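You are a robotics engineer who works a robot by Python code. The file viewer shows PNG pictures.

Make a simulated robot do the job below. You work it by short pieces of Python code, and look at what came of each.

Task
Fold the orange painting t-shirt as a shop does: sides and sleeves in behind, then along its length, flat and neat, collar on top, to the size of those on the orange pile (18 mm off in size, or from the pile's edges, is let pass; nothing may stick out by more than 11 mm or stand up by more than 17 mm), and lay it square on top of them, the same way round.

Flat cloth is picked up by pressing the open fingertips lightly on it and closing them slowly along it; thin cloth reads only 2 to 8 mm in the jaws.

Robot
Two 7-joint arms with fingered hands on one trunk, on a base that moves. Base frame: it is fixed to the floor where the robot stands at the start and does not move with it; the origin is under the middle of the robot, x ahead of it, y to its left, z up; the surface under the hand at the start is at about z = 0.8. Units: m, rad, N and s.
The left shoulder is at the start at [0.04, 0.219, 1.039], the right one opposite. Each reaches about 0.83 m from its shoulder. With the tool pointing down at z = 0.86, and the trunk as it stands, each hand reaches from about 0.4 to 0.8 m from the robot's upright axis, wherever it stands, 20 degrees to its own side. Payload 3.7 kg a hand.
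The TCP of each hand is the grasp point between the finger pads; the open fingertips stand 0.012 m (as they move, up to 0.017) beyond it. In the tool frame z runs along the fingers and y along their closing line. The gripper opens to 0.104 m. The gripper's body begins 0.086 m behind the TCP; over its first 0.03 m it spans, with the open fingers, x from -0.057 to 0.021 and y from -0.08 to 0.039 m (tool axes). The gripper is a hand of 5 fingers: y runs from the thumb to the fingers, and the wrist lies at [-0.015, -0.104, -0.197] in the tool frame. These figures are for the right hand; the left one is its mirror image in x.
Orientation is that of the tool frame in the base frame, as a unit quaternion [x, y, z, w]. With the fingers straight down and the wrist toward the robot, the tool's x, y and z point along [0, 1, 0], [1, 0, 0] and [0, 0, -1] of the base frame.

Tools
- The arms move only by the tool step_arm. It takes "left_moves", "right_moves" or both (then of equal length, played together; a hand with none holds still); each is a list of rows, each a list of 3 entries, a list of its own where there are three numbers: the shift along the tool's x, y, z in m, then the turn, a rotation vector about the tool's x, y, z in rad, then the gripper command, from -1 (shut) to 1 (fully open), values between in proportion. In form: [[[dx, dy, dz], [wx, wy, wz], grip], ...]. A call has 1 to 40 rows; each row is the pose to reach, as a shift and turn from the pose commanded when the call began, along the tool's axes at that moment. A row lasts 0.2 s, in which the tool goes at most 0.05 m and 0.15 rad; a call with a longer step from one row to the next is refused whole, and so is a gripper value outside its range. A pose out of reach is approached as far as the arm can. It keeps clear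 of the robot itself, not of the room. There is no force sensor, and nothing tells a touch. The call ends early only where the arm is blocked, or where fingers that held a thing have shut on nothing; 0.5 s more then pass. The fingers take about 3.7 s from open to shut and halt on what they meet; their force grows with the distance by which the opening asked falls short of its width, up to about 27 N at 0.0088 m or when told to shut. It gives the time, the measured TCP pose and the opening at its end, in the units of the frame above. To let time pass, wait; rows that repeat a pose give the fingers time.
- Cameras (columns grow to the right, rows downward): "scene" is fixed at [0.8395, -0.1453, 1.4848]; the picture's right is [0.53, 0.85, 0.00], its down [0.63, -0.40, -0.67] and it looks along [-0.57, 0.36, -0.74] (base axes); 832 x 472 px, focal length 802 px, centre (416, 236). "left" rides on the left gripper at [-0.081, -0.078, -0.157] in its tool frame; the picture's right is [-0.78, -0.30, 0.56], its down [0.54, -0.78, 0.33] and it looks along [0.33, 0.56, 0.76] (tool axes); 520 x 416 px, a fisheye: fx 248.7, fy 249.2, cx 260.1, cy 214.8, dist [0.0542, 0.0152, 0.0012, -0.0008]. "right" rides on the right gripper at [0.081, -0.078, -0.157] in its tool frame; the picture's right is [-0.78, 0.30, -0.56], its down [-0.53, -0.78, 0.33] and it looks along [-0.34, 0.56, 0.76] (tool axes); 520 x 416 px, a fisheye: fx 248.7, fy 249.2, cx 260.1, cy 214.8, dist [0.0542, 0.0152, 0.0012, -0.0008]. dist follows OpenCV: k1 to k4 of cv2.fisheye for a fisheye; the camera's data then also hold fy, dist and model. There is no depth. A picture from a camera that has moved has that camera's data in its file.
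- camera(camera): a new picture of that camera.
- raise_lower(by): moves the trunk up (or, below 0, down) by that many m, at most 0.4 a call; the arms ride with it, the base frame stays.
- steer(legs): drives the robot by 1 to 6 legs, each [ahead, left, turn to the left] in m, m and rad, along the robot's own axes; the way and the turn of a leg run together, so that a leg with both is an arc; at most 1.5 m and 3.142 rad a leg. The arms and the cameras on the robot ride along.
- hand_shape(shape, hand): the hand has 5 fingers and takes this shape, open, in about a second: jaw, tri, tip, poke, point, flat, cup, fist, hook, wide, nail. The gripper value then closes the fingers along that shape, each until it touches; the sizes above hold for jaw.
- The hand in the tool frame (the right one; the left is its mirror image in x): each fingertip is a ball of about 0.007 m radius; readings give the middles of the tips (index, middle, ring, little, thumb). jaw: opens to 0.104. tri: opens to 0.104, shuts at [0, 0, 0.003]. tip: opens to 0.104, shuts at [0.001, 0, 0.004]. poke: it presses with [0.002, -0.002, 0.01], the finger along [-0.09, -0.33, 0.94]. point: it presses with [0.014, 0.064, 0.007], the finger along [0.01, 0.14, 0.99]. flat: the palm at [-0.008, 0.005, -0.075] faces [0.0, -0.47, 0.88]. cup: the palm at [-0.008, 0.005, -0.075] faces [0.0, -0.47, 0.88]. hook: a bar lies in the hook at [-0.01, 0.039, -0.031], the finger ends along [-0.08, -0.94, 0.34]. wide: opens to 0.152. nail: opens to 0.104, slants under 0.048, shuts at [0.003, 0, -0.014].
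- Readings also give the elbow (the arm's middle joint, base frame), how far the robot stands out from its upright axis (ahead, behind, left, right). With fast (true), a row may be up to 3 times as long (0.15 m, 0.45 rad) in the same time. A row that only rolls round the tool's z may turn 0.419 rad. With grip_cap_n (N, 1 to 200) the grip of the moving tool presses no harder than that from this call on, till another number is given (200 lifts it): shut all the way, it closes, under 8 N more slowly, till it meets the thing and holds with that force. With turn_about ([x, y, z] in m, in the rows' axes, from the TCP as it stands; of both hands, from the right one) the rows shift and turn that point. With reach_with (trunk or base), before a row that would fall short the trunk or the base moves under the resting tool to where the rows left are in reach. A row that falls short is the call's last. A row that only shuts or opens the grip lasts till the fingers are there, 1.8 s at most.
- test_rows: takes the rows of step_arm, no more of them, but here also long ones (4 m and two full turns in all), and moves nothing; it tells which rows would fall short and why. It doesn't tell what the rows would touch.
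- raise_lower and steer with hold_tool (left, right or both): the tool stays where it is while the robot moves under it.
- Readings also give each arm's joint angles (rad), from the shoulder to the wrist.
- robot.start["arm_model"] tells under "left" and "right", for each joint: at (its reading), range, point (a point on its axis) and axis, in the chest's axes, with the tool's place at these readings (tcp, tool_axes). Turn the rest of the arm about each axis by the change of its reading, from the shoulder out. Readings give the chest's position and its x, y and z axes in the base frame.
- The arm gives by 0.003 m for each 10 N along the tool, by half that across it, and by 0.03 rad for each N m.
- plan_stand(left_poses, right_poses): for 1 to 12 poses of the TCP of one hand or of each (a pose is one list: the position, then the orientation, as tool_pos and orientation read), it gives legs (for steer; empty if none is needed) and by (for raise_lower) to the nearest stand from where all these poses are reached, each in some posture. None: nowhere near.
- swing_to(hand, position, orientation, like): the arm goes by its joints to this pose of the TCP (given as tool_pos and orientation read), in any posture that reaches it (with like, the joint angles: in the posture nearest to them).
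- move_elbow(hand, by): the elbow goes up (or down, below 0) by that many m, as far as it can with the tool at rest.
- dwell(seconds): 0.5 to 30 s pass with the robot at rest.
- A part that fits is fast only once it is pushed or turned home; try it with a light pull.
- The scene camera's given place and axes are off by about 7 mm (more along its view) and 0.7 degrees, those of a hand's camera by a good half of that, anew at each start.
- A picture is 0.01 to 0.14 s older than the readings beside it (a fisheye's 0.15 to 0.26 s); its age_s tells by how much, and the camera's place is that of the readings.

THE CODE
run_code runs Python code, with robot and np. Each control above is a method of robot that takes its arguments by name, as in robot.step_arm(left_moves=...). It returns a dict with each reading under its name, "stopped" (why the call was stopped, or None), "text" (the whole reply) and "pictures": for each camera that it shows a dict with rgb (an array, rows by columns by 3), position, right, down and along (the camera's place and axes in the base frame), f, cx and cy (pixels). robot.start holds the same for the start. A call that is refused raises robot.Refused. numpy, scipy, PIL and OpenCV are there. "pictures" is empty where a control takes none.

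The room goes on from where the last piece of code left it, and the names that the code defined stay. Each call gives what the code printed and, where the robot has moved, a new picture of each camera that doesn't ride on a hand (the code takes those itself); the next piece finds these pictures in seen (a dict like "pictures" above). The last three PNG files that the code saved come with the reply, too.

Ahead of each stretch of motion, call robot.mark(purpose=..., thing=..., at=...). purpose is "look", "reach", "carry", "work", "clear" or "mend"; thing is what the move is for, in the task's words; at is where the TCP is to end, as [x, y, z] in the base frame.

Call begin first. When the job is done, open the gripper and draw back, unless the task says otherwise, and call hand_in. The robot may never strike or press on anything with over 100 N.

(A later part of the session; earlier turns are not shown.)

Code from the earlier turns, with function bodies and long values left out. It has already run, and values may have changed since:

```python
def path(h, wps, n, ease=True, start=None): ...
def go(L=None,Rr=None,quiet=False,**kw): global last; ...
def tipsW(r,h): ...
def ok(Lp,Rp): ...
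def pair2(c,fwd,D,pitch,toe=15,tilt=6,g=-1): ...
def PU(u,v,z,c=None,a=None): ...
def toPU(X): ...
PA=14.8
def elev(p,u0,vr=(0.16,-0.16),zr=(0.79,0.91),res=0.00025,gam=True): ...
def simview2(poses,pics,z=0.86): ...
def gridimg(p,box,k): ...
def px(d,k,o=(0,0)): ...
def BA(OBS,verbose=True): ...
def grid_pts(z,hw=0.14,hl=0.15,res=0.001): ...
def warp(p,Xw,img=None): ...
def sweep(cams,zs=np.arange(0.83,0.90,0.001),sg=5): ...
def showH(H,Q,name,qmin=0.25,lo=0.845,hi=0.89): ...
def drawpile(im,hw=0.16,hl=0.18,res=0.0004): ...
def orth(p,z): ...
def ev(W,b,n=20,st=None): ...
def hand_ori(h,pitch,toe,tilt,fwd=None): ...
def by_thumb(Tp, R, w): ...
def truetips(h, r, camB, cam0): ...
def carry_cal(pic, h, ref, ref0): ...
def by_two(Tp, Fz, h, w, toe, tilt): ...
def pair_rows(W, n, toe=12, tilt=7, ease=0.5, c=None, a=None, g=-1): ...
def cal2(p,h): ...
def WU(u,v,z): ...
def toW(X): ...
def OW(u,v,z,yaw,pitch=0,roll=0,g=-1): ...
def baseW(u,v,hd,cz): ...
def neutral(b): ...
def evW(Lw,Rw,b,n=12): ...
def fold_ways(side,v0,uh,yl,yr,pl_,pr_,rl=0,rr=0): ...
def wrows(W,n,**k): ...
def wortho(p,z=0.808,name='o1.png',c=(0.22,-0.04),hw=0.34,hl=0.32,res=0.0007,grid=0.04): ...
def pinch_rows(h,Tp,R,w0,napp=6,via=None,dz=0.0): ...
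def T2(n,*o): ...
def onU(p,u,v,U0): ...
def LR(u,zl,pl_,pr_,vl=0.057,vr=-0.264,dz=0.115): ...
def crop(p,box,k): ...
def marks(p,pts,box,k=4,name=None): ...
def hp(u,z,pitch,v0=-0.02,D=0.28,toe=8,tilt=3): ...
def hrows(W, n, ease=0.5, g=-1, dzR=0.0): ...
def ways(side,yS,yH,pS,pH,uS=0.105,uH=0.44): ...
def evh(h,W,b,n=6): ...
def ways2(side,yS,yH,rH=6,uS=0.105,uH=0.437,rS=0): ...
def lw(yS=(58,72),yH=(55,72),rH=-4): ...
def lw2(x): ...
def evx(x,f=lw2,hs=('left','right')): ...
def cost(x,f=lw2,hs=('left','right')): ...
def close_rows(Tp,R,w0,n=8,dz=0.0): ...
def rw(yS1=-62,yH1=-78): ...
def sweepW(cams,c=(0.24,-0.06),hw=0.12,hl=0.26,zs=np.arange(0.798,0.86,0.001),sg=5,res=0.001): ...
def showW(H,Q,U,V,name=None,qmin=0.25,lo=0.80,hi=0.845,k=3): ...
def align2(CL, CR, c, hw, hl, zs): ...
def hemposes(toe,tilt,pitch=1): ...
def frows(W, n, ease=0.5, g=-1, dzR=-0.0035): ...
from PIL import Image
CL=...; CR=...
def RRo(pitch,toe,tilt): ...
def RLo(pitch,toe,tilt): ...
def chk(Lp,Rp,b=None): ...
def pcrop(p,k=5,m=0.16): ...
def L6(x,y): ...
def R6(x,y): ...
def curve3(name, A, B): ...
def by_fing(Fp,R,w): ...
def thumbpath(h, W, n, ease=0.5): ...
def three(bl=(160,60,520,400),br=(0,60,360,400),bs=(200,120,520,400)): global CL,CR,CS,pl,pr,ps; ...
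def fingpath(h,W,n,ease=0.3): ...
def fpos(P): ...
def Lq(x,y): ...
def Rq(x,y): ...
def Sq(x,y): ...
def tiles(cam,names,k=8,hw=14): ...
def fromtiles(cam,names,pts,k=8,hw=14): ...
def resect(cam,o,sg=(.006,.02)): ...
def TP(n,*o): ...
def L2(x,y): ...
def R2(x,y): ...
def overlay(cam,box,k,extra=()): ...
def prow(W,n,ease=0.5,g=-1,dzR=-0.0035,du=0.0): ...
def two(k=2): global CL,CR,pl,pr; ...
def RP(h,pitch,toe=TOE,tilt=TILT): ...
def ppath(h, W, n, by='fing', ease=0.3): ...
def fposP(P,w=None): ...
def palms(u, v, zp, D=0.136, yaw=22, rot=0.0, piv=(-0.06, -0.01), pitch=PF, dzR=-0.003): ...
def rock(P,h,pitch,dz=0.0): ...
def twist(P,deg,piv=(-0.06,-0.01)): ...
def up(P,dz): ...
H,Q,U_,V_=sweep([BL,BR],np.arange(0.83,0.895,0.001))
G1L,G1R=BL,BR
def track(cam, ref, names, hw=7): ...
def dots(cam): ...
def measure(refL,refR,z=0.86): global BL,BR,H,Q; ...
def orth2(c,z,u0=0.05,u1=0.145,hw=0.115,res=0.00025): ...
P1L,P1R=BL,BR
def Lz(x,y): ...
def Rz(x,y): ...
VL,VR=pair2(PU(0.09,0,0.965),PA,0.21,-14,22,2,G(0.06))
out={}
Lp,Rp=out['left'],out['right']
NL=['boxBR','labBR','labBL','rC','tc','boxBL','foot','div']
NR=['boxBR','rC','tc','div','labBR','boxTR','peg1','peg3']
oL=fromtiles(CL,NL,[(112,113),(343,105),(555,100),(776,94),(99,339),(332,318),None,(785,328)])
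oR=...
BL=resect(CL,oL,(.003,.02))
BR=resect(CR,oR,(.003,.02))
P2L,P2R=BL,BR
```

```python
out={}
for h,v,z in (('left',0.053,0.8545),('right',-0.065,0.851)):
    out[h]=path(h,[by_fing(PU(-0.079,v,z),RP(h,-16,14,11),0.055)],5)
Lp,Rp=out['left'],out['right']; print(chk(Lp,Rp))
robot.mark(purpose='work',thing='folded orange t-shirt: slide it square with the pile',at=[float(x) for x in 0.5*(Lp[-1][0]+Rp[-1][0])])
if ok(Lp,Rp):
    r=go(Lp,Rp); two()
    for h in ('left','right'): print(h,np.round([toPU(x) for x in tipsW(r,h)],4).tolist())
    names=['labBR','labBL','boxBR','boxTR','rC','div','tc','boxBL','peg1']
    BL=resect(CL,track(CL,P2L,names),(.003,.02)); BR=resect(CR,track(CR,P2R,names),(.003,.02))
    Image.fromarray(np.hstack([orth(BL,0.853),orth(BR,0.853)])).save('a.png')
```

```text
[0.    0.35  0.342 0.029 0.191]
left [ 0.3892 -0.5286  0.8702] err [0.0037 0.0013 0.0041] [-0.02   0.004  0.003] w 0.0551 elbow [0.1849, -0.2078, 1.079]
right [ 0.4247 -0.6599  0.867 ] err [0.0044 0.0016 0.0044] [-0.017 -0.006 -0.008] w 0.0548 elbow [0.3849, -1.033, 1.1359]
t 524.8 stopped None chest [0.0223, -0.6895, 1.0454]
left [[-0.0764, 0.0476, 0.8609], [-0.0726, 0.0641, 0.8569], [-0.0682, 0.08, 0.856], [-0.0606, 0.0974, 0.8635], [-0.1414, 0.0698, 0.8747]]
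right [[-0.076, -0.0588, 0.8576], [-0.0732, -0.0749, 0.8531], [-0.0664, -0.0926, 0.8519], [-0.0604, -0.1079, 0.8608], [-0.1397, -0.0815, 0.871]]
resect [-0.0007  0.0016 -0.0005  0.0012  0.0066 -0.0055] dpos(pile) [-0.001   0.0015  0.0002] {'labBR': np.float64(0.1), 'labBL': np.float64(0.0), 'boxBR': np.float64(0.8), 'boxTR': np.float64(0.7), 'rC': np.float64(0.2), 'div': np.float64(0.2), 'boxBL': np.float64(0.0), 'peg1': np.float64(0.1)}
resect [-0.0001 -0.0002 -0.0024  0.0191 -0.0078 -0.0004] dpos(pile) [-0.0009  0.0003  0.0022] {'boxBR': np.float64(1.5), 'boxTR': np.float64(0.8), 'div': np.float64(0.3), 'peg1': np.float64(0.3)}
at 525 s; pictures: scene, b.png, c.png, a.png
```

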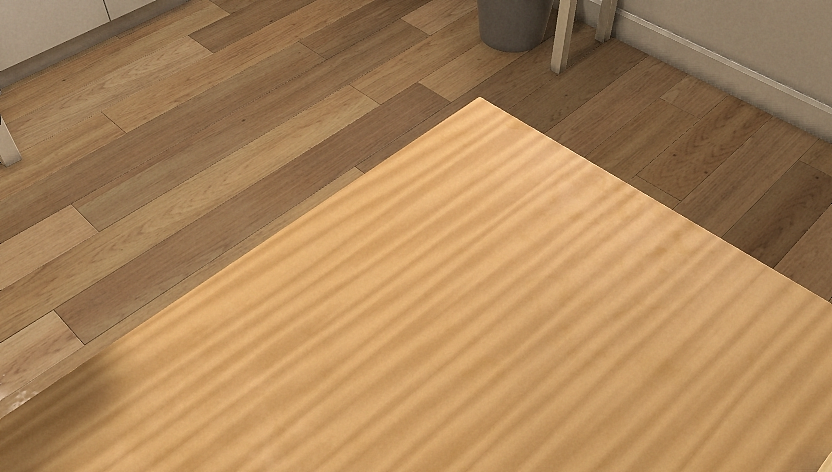

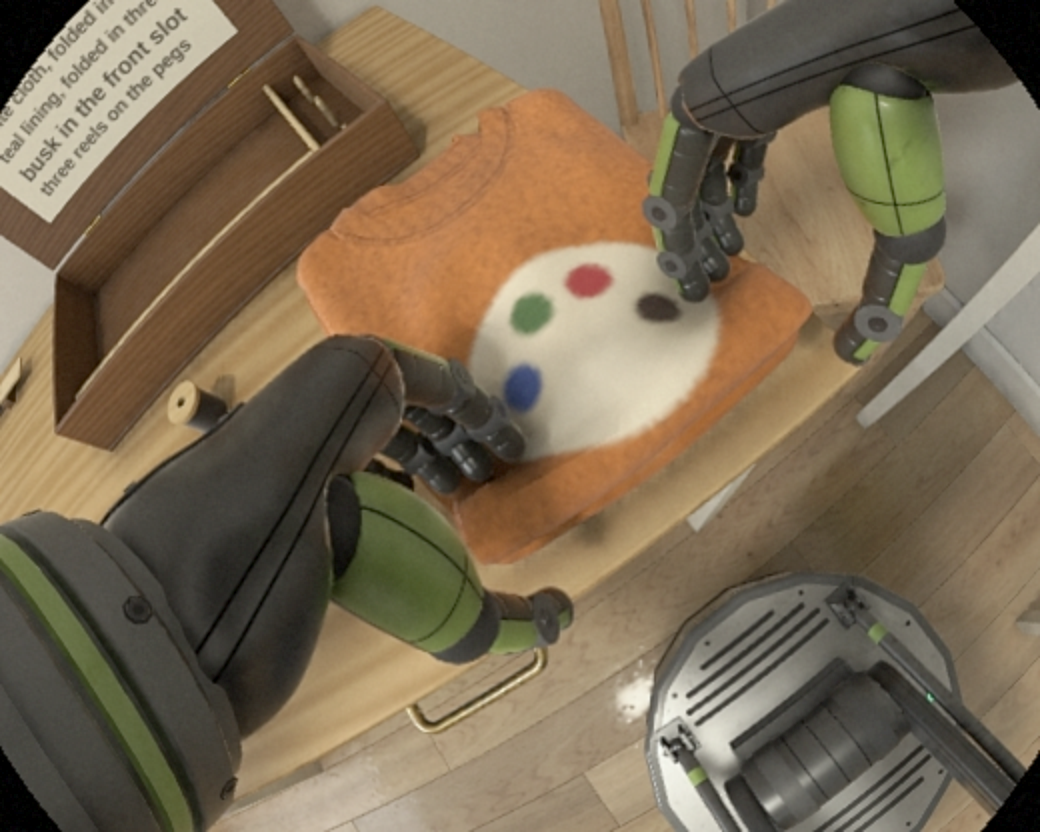

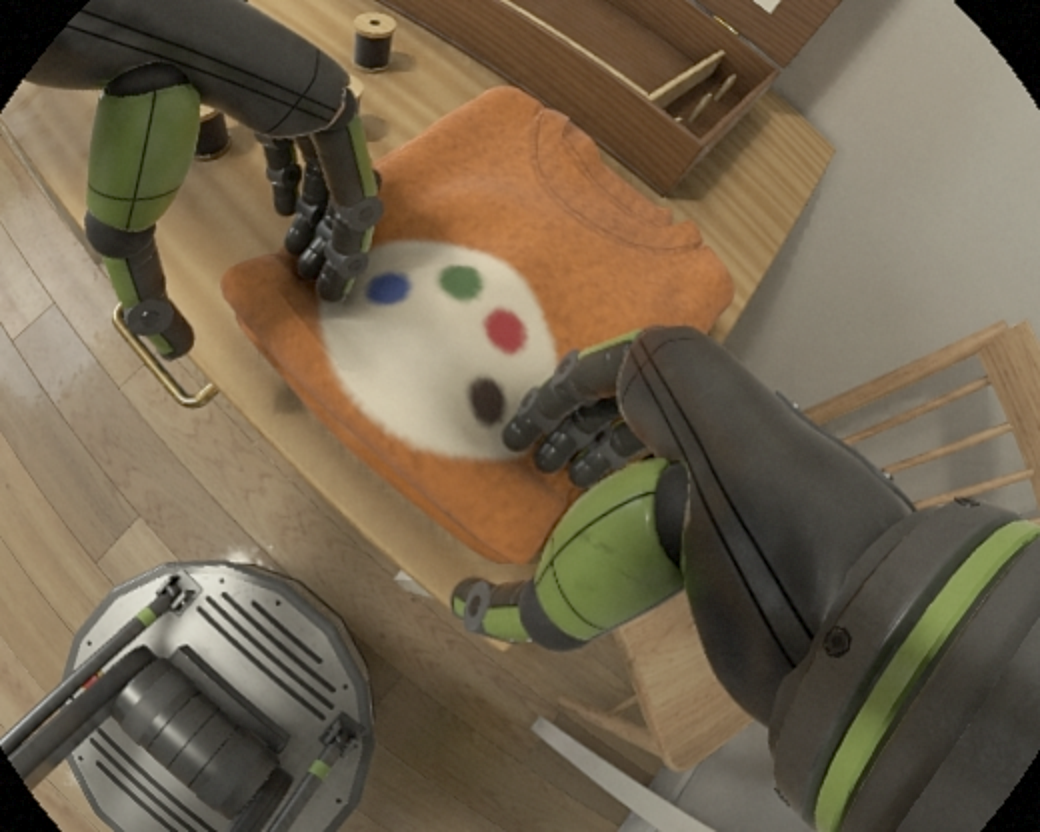

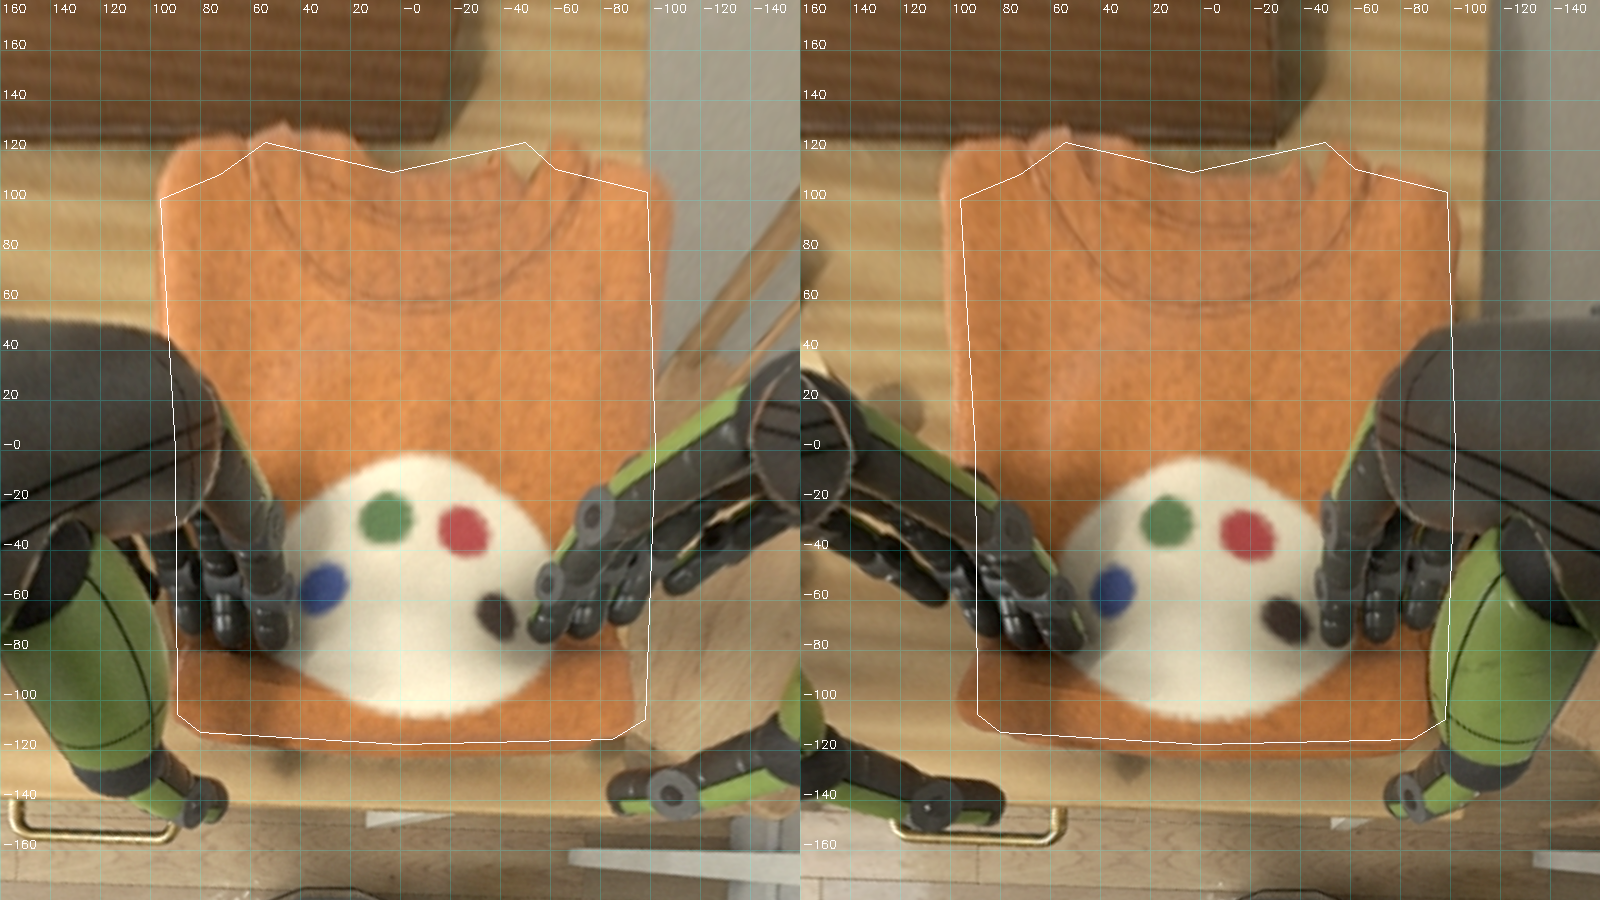

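```python
out={}
for h,v,z,V in (('left',0.053,0.8545,VL),('right',-0.065,0.851,VR)):
    a=by_fing(PU(-0.075,v,z+0.009),RP(h,-16,14,11),0.055); b_=by_fing(PU(-0.07,v,z+0.045),RP(h,-16,14,11),0.055)
    out[h]=path(h,[a,b_,V],15)
Lp,Rp=out['left'],out['right']; print(chk(Lp,Rp))
robot.mark(purpose='clear',thing='folded orange t-shirt on the pile',at=[float(x) for x in PU(0.09,0,0.965)])
if ok(Lp,Rp):
    r=go(Lp,Rp); two(); measure(G1L,G1R)
    Image.fromarray(np.vstack([np.hstack([orth2(BL,z),orth2(BR,z)]) for z in (0.85,0.87)])).save('c.png')
```

```text
[0.    0.368 0.36  0.029 0.194]
left [ 0.5689 -0.437   0.9644] err [ 0.      0.     -0.0006] [ 0.    -0.     0.003] w 0.0597 elbow [0.249, -0.276, 1.113]
right [ 0.6228 -0.6393  0.9648] err [ 0.0003  0.0007 -0.0002] [-0.001  0.001 -0.   ] w 0.0597 elbow [0.4128, -0.9359, 1.1452]
t 528.6 stopped None chest [0.0235, -0.689, 1.045]
resect [-0.001  -0.0002  0.0019 -0.0043  0.006  -0.0093] dpos(pile) [ 0.0016  0.0006 -0.0013] {'labTR': np.float64(0.3), 'labBR': np.float64(0.2), 'labBL': np.float64(0.1), 'boxBR': np.float64(0.3), 'boxTR': np.float64(0.5), 'rA': np.float64(0.5), 'rB': np.float64(0.2), 'div': np.float64(0.4), 'foot': np.float64(4.4)}
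resect [ 0.0017 -0.0014 -0.0007  0.0075  0.0026 -0.0042] dpos(pile) [0.0017 0.0001 0.0016] {'labBR': np.float64(0.1), 'boxBR': np.float64(0.2), 'boxTR': np.float64(0.1), 'rB': np.float64(0.0), 'rC': np.float64(0.1), 'div': np.float64(0.1), 'tc': np.float64(0.1)}
blue [-0.0567  0.0292  0.868 ] [0.0003 0.0003]
green [-0.0353  0.0066  0.875 ] [0.0004 0.0004]
red [-0.0381 -0.0221  0.8718] [0.0003 0.0003]
black [-0.0704 -0.0364  0.8705] [0.0003 0.0003]
[0.865 0.866 0.87  0.874 0.876 0.886]
at 529 s; pictures: scene, a.png, b.png, c.png
```

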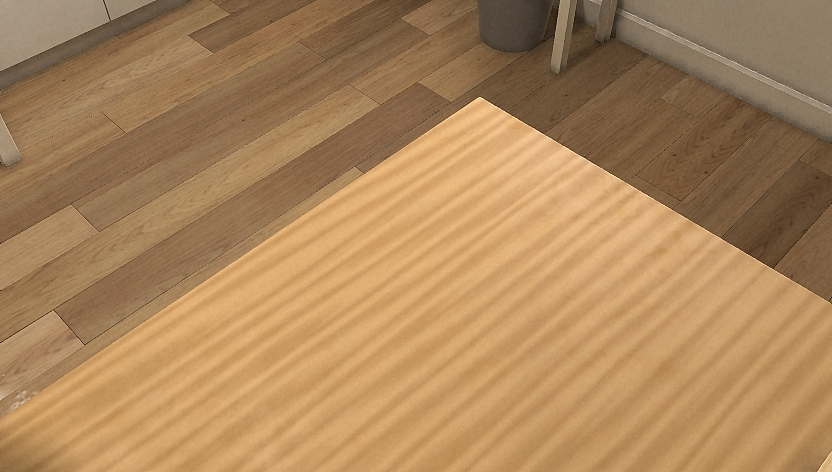

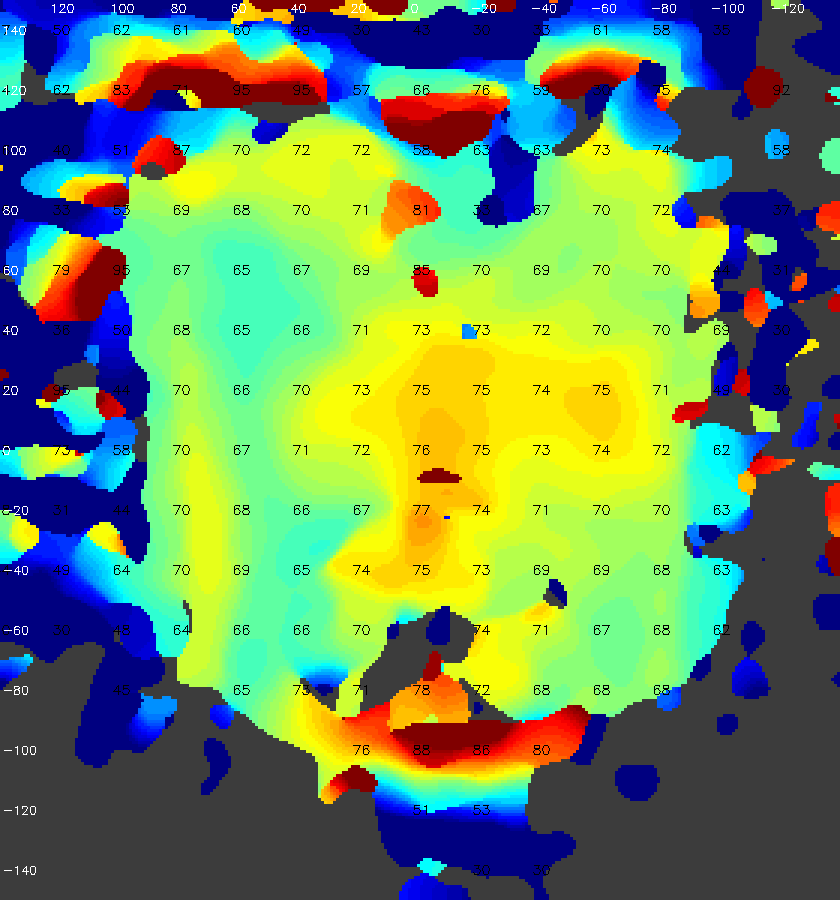

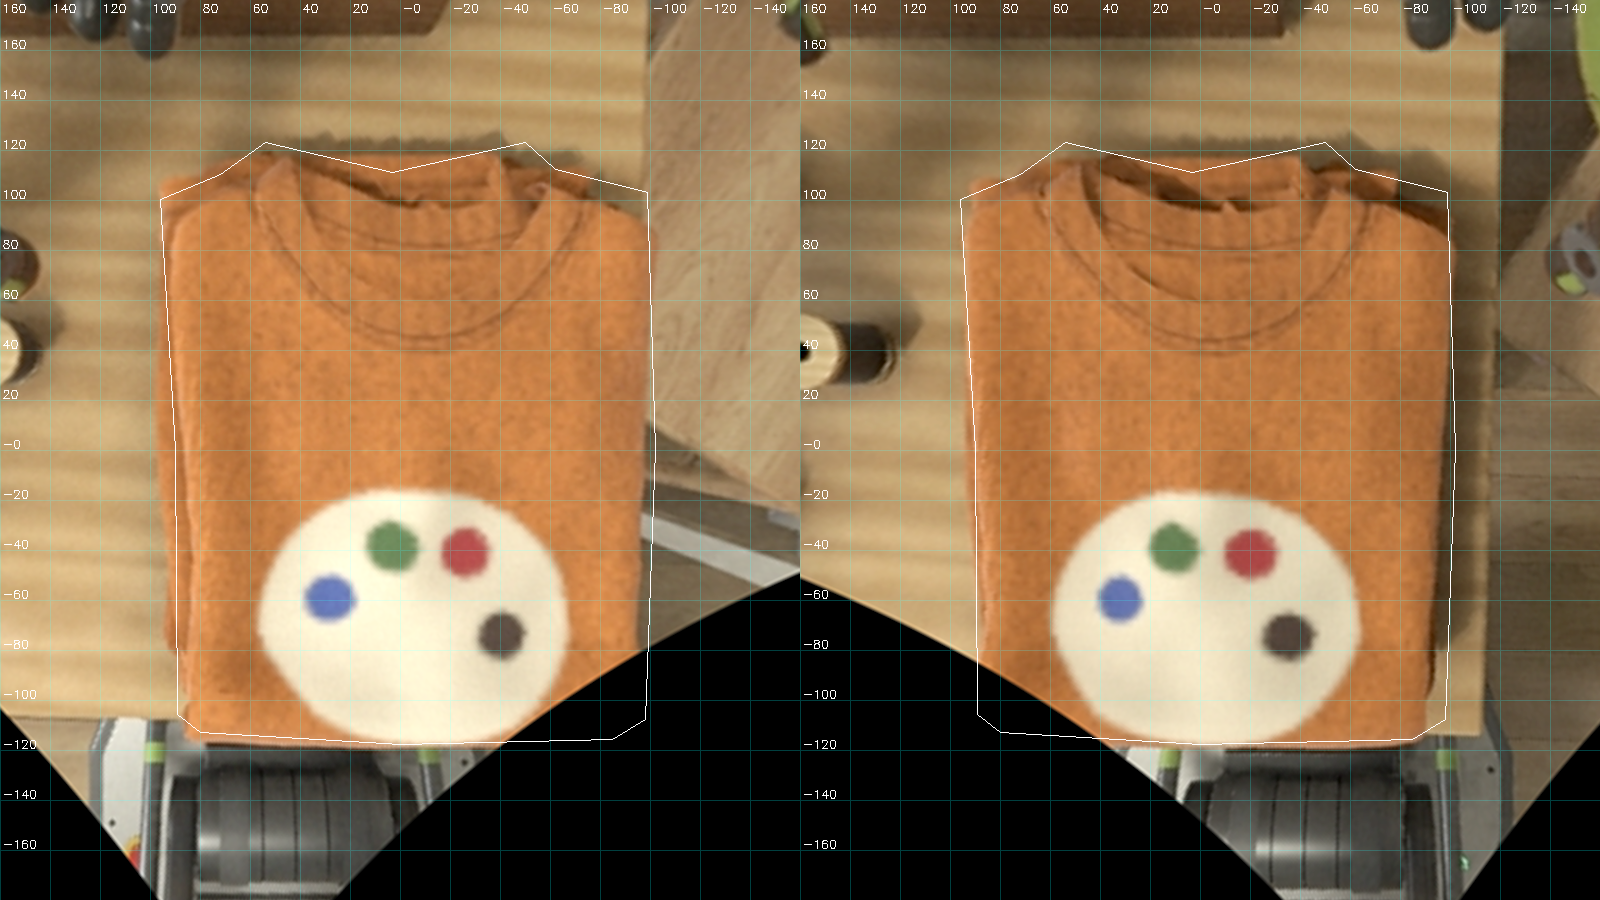

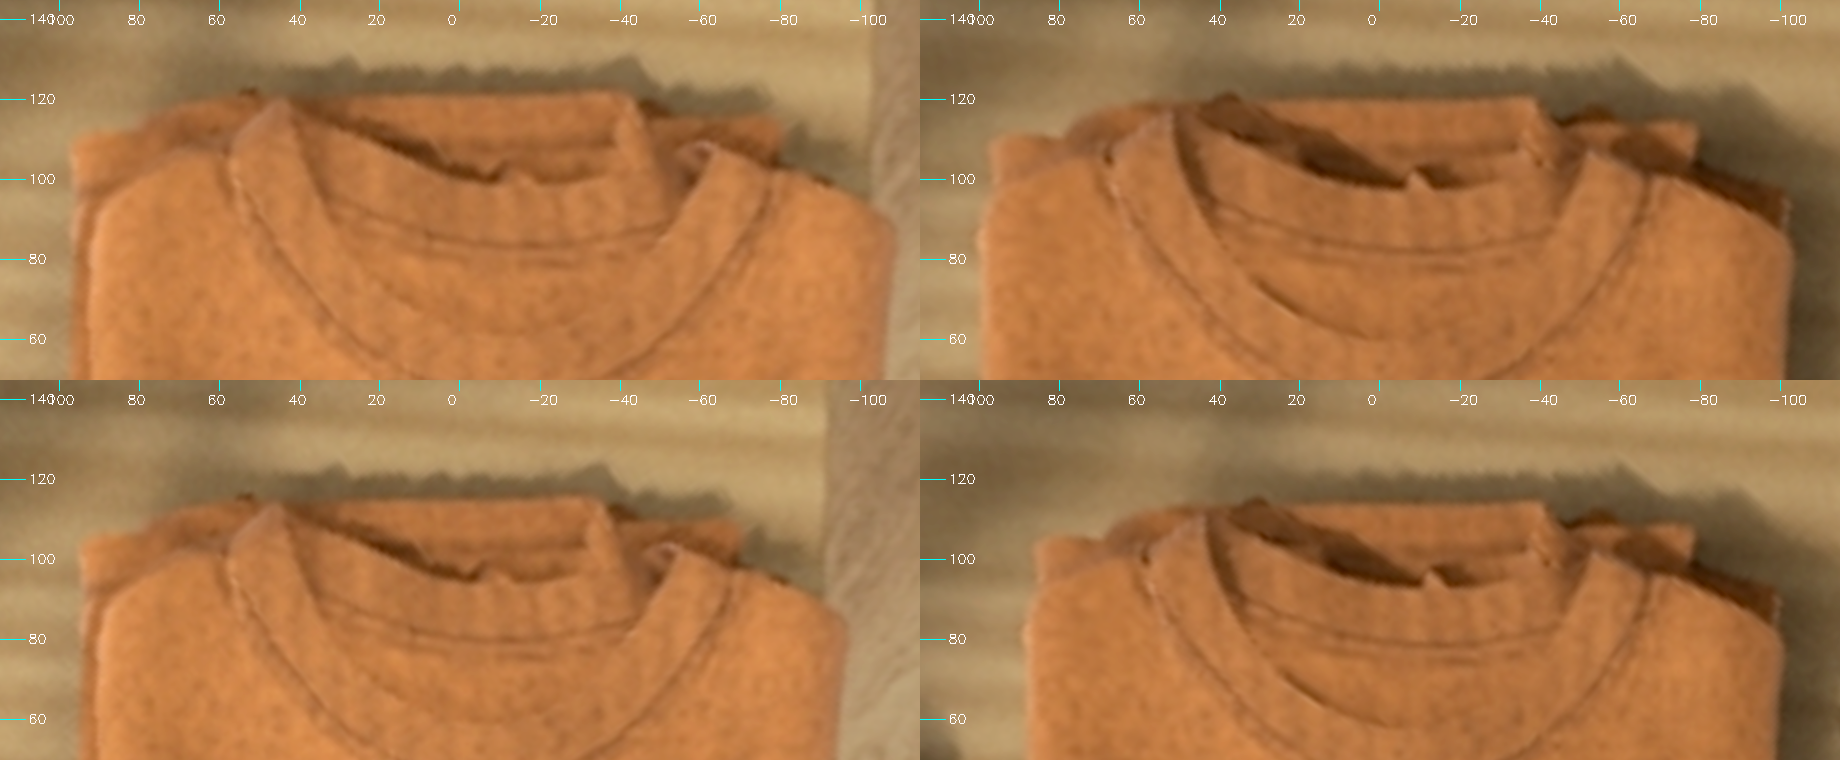

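```python
G4L,G4R=BL,BR
out={}; ST={'left':(0.052,0.054,0.861,0.016),'right':(0.046,-0.063,0.858,0.019)}
for h,(u,v,z,d) in ST.items():
    R_=RP(h,-22,14,11)
    a=by_fing(PU(u,v,z+0.03),R_,0.06); b_=by_fing(PU(u,v,z),R_,0.06); c=by_fing(PU(u+d,v,z),R_,0.06)
    out[h]=path(h,[a,b_],10)+path(h,[c],6,start=b_)
Lp,Rp=out['left'],out['right']; print(chk(Lp,Rp))
robot.mark(purpose='work',thing='folded orange t-shirt: draw the shoulders forward over the hem',at=[float(x) for x in 0.5*(Lp[-1][0]+Rp[-1][0])])
def measure2(refL,refR):
    global BL,BR
    names=['labBR','labBL','boxBR','boxTR','rA','rB','div','tc','boxBL','peg1','peg2','peg3']
    BL=resect(CL,track(CL,refL,names),(.003,.02)); BR=resect(CR,track(CR,refR,names),(.003,.02))
    a,b_=dots(BL),dots(BR)
    for n in a: TP(n,(BL,*a[n]),(BR,*b_[n]))
    Image.fromarray(np.hstack([orth(BL,0.86),orth(BR,0.86)])).save('b.png')
    Image.fromarray(np.vstack([np.hstack([orth2(BL,z),orth2(BR,z)]) for z in (0.85,0.865)])).save('c.png')
if ok(Lp,Rp):
    r=go(Lp,Rp); two()
    for h in ('left','right'): print(h,np.round([toPU(x) for x in tipsW(r,h)],4).tolist())
    measure2(P1L,P1R)
```

```text
[0.    0.664 0.734 0.029 0.25 ]
left [ 0.526  -0.4913  0.8771] err [-0.0004 -0.0003  0.0004] [-0.001  0.003  0.002] w 0.0594 elbow [0.2421, -0.2579, 1.0728]
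right [ 0.5589 -0.6233  0.874 ] err [0.0006 0.0003 0.0003] [ 0.     0.001 -0.001] w 0.0607 elbow [0.4168, -0.9591, 1.1169]
t 532.3 stopped None chest [0.0225, -0.6896, 1.045]
left [[0.0663, 0.0487, 0.8629], [0.0681, 0.0648, 0.8589], [0.0744, 0.0813, 0.8584], [0.0821, 0.097, 0.8646], [-0.0017, 0.0717, 0.8867]]
right [[0.0629, -0.0571, 0.86], [0.0672, -0.0738, 0.8553], [0.0723, -0.0897, 0.8542], [0.0795, -0.1066, 0.861], [-0.003, -0.0813, 0.8832]]
resect [ 0.003  -0.0016  0.0003 -0.0087 -0.0065 -0.0085] dpos(pile) [-0.0005 -0.0033 -0.0006] {'labBR': np.float64(0.1), 'boxBR': np.float64(0.5), 'boxTR': np.float64(0.6), 'rA': np.float64(0.5), 'rB': np.float64(0.1), 'div': np.float64(0.5), 'boxBL': np.float64(1.8), 'peg1': np.float64(0.2), 'peg2': np.float64(0.1), 'peg3': np.float64(0.1)}
resect [-0.0005 -0.0013 -0.0087 -0.0003  0.0062 -0.0139] dpos(pile) [-0.0018  0.0016  0.0085] {'boxBR': np.float64(1.0), 'boxTR': np.float64(0.5), 'rB': np.float64(0.4), 'div': np.float64(0.2), 'peg1': np.float64(0.2), 'peg2': np.float64(0.3), 'peg3': np.float64(0.2)}
blue [-0.0449  0.029   0.8698] [0.0027 0.0027]
green [-0.0232  0.0061  0.8752] [0.0024 0.0024]
red [-0.0273 -0.0225  0.8719] [0.0024 0.0024]
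black [-0.0613 -0.037   0.87  ] [0.0031 0.0031]
at 533 s; pictures: scene, b.png, c.png
```

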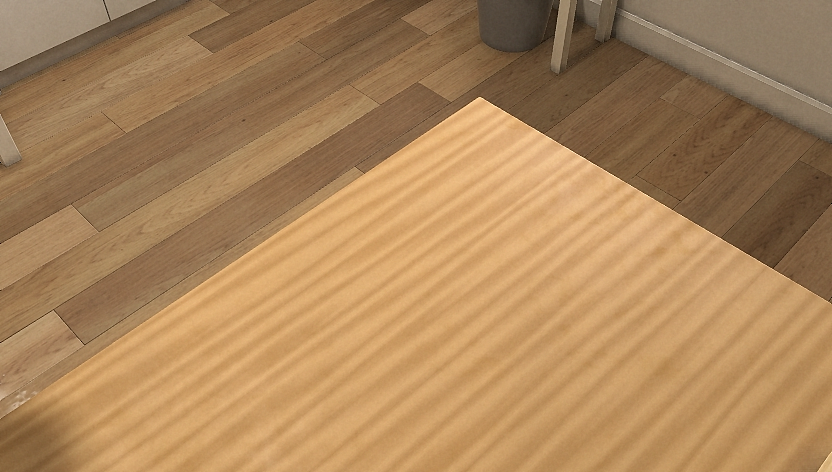

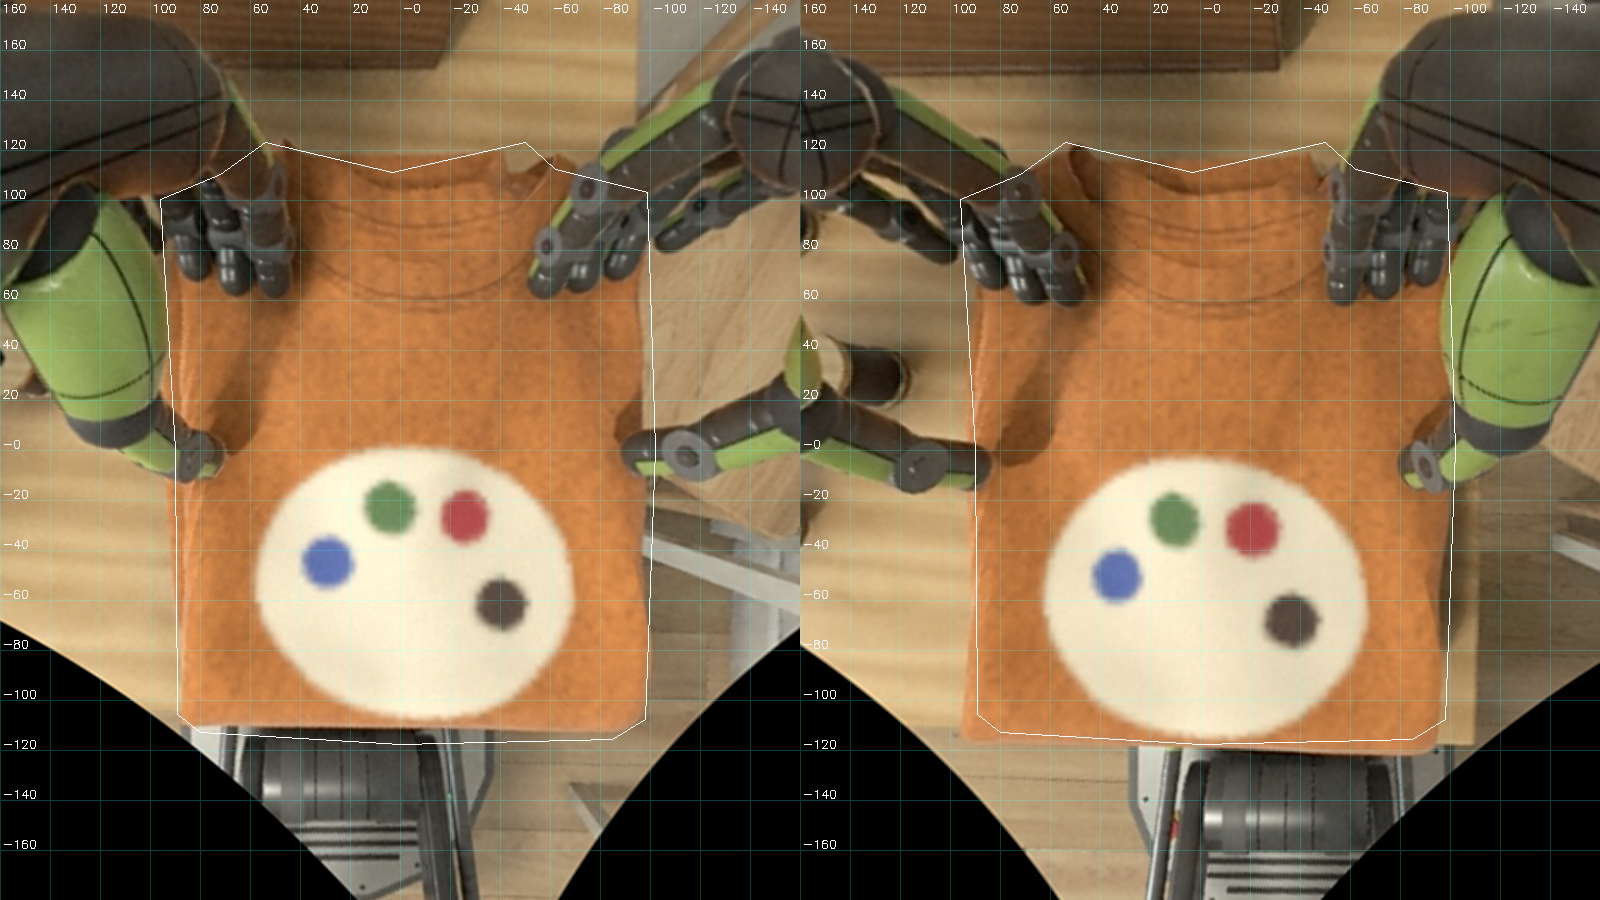

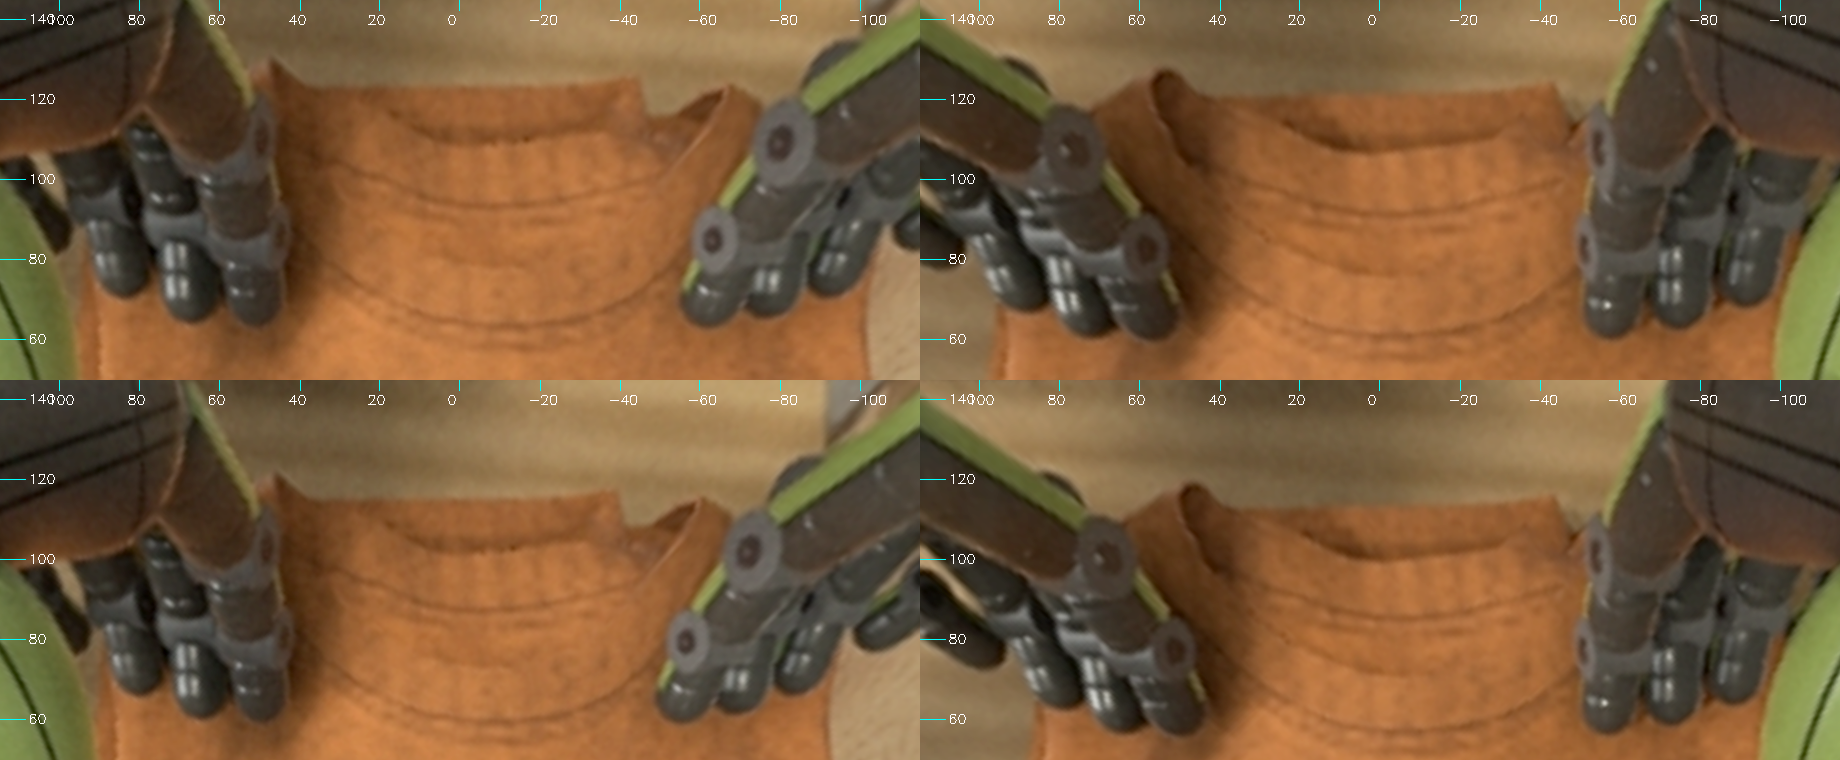

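```python
out={}
for (h,(u,v,z,d)),e,V in zip(ST.items(),(0.005,0.008),(VL,VR)):
    R_=RP(h,-22,14,11)
    c=by_fing(PU(u+d+e,v,z+0.0005),R_,0.06); d_=by_fing(PU(u+d+e+0.002,v,z+0.03),R_,0.06)
    out[h]=path(h,[c],3)+path(h,[d_,V],11,start=c)
Lp,Rp=out['left'],out['right']; print(chk(Lp,Rp))
robot.mark(purpose='work',thing='folded orange t-shirt: draw the shoulders forward over the hem',at=[float(x) for x in 0.5*(Lp[2][0]+Rp[2][0])])
if ok(Lp,Rp):
    r=go(Lp,Rp); two(); measure(G1L,G1R)
    Image.fromarray(np.vstack([np.hstack([orth2(BL,z),orth2(BR,z)]) for z in (0.85,0.87)])).save('c.png')
```

```text
[0.    0.654 0.68  0.029 0.251]
left [ 0.5694 -0.4372  0.9652] err [ 0.0005 -0.0002  0.0002] [ 0.002 -0.002  0.003] w 0.0604 elbow [0.2499, -0.2759, 1.1091]
right [ 0.6238 -0.6399  0.965 ] err [0.0013 0.0001 0.    ] [ 0.003 -0.001 -0.001] w 0.0601 elbow [0.4121, -0.9349, 1.146]
t 535.9 stopped None chest [0.0236, -0.6891, 1.0442]
resect [-0.0007 -0.0005  0.0009 -0.0058  0.0055 -0.011 ] dpos(pile) [ 0.0011  0.0001 -0.0004] {'labTR': np.float64(0.0), 'labBR': np.float64(0.1), 'labBL': np.float64(0.0), 'boxBR': np.float64(0.1), 'boxTR': np.float64(0.1), 'rA': np.float64(0.1), 'rB': np.float64(0.0), 'div': np.float64(0.2)}
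resect [ 0.0003 -0.0015 -0.0012  0.0069  0.0032 -0.0042] dpos(pile) [0.0006 0.0011 0.0015] {'labBR': np.float64(0.0), 'boxBR': np.float64(0.1), 'boxTR': np.float64(0.0), 'rB': np.float64(0.1), 'rC': np.float64(0.1), 'div': np.float64(0.0), 'tc': np.float64(0.1)}
blue [-0.042   0.0308  0.868 ] [0.0001 0.0001]
green [-0.0204  0.0075  0.8745] [0.0002 0.0002]
red [-0.0242 -0.021   0.8739] [0.0003 0.0003]
black [-0.0576 -0.0345  0.8729] [0.0002 0.0002]
[0.863 0.865 0.872 0.876 0.878 0.887]
at 536 s; pictures: scene, a.png, b.png, c.png
```

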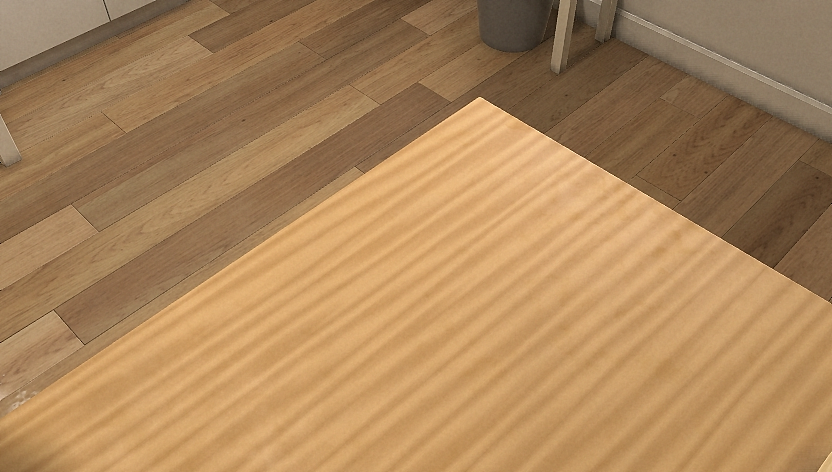

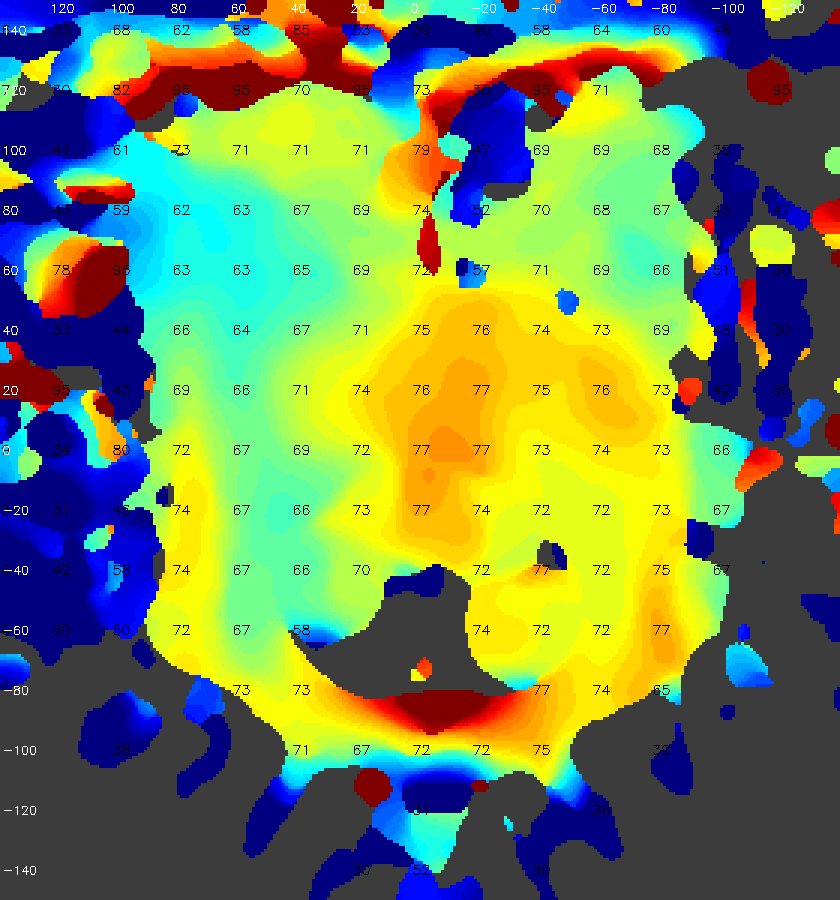

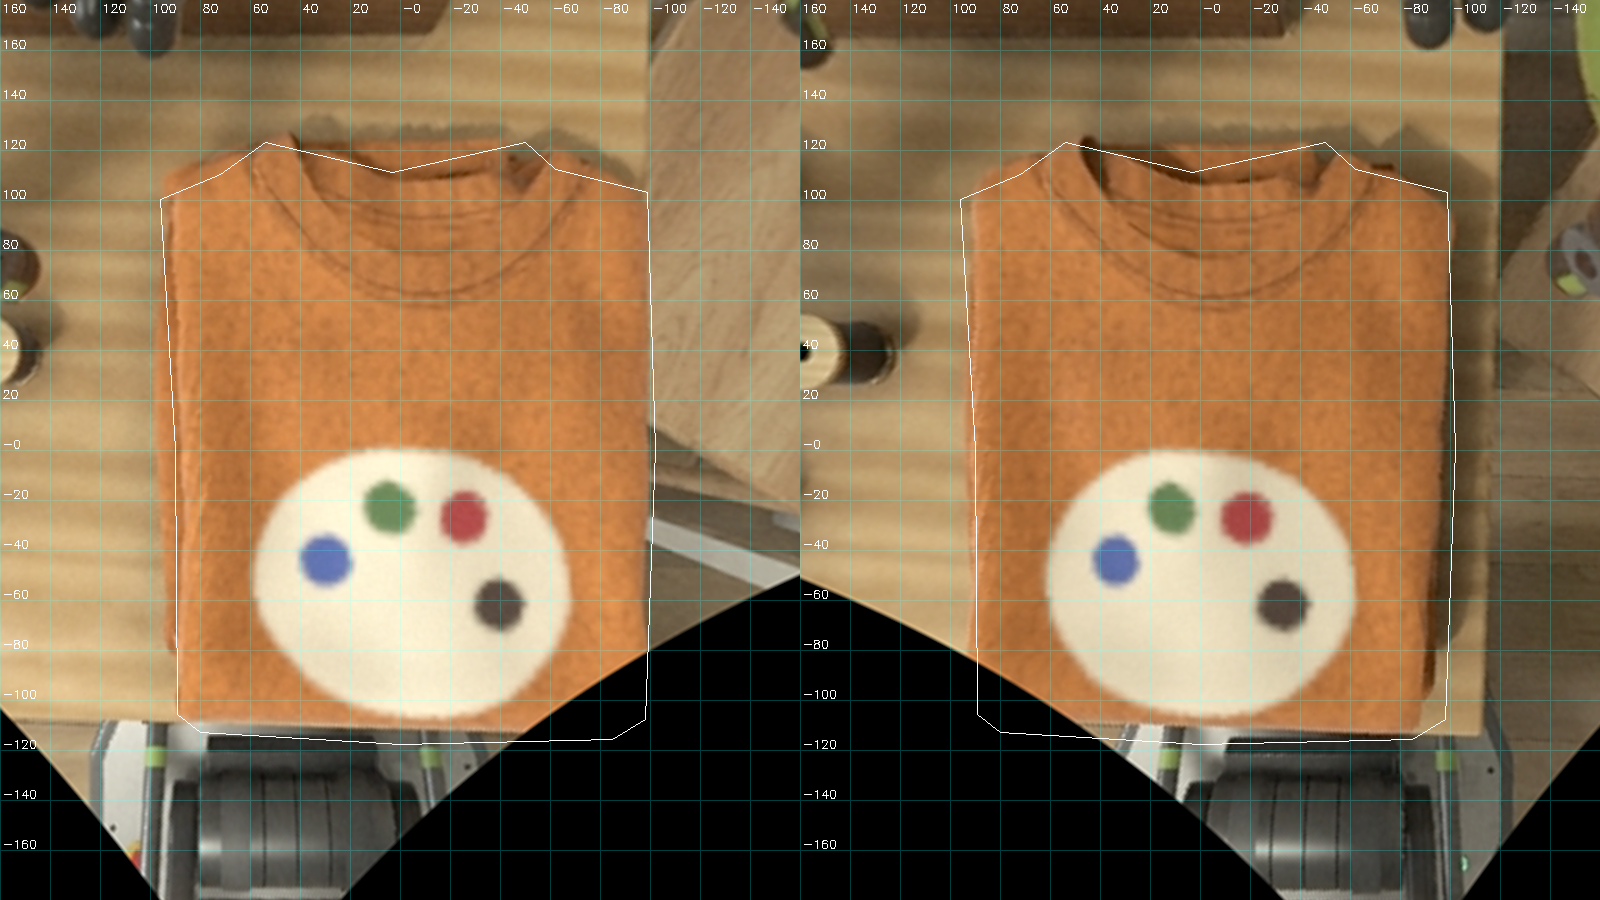

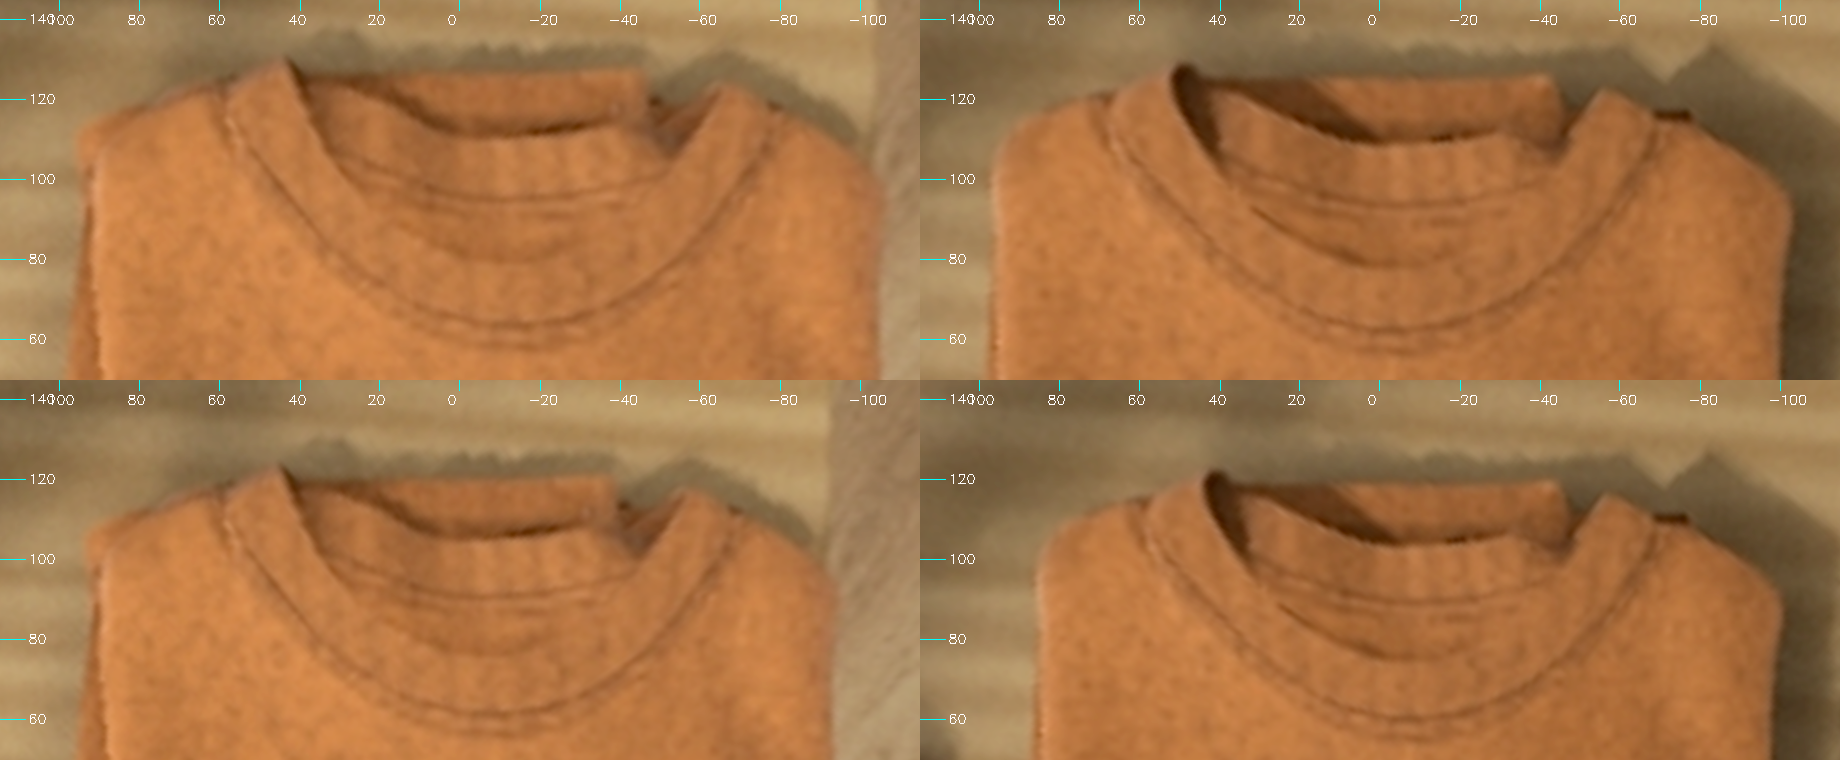

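```python
G5L,G5R=BL,BR; H5,Q5=H,Q
EL,ER=pair2(PU(-0.085,0,1.02),PA,0.26,18,22,2,1.0)
Lp=path('left',[EL],12); Rp=path('right',[ER],12); print(chk(Lp,Rp))
robot.mark(purpose='clear',thing='folded orange t-shirt on the pile',at=[float(x) for x in PU(-0.085,0,1.02)])
if ok(Lp,Rp):
    r=go(Lp,Rp); two()
    NL=['lidTL','lidTR','labTR','labBR','rA','rB','foot','tc']; NR=['lidTR','labTL','labTR','labBR','rA','rB','tc','foot']
    Image.fromarray(np.vstack([tiles(CL,NL),tiles(CR,NR)])).save('a.png')
```

```text
[0.    0.151 0.156 0.082 0.123]
left [ 0.393  -0.4571  1.0194] err [-0.0003  0.0004 -0.0006] [ 0.004 -0.002 -0.002] w 0.0977 elbow [0.107, -0.178, 1.1251]
right [ 0.4606 -0.7087  1.0201] err [0.0009 0.0002 0.0001] [ 0.001 -0.001  0.001] w 0.104 elbow [0.321, -1.0981, 1.1721]
t 538.9 stopped None chest [0.0215, -0.6896, 1.0443]
at 539 s; pictures: scene, b.png, c.png, a.png
```

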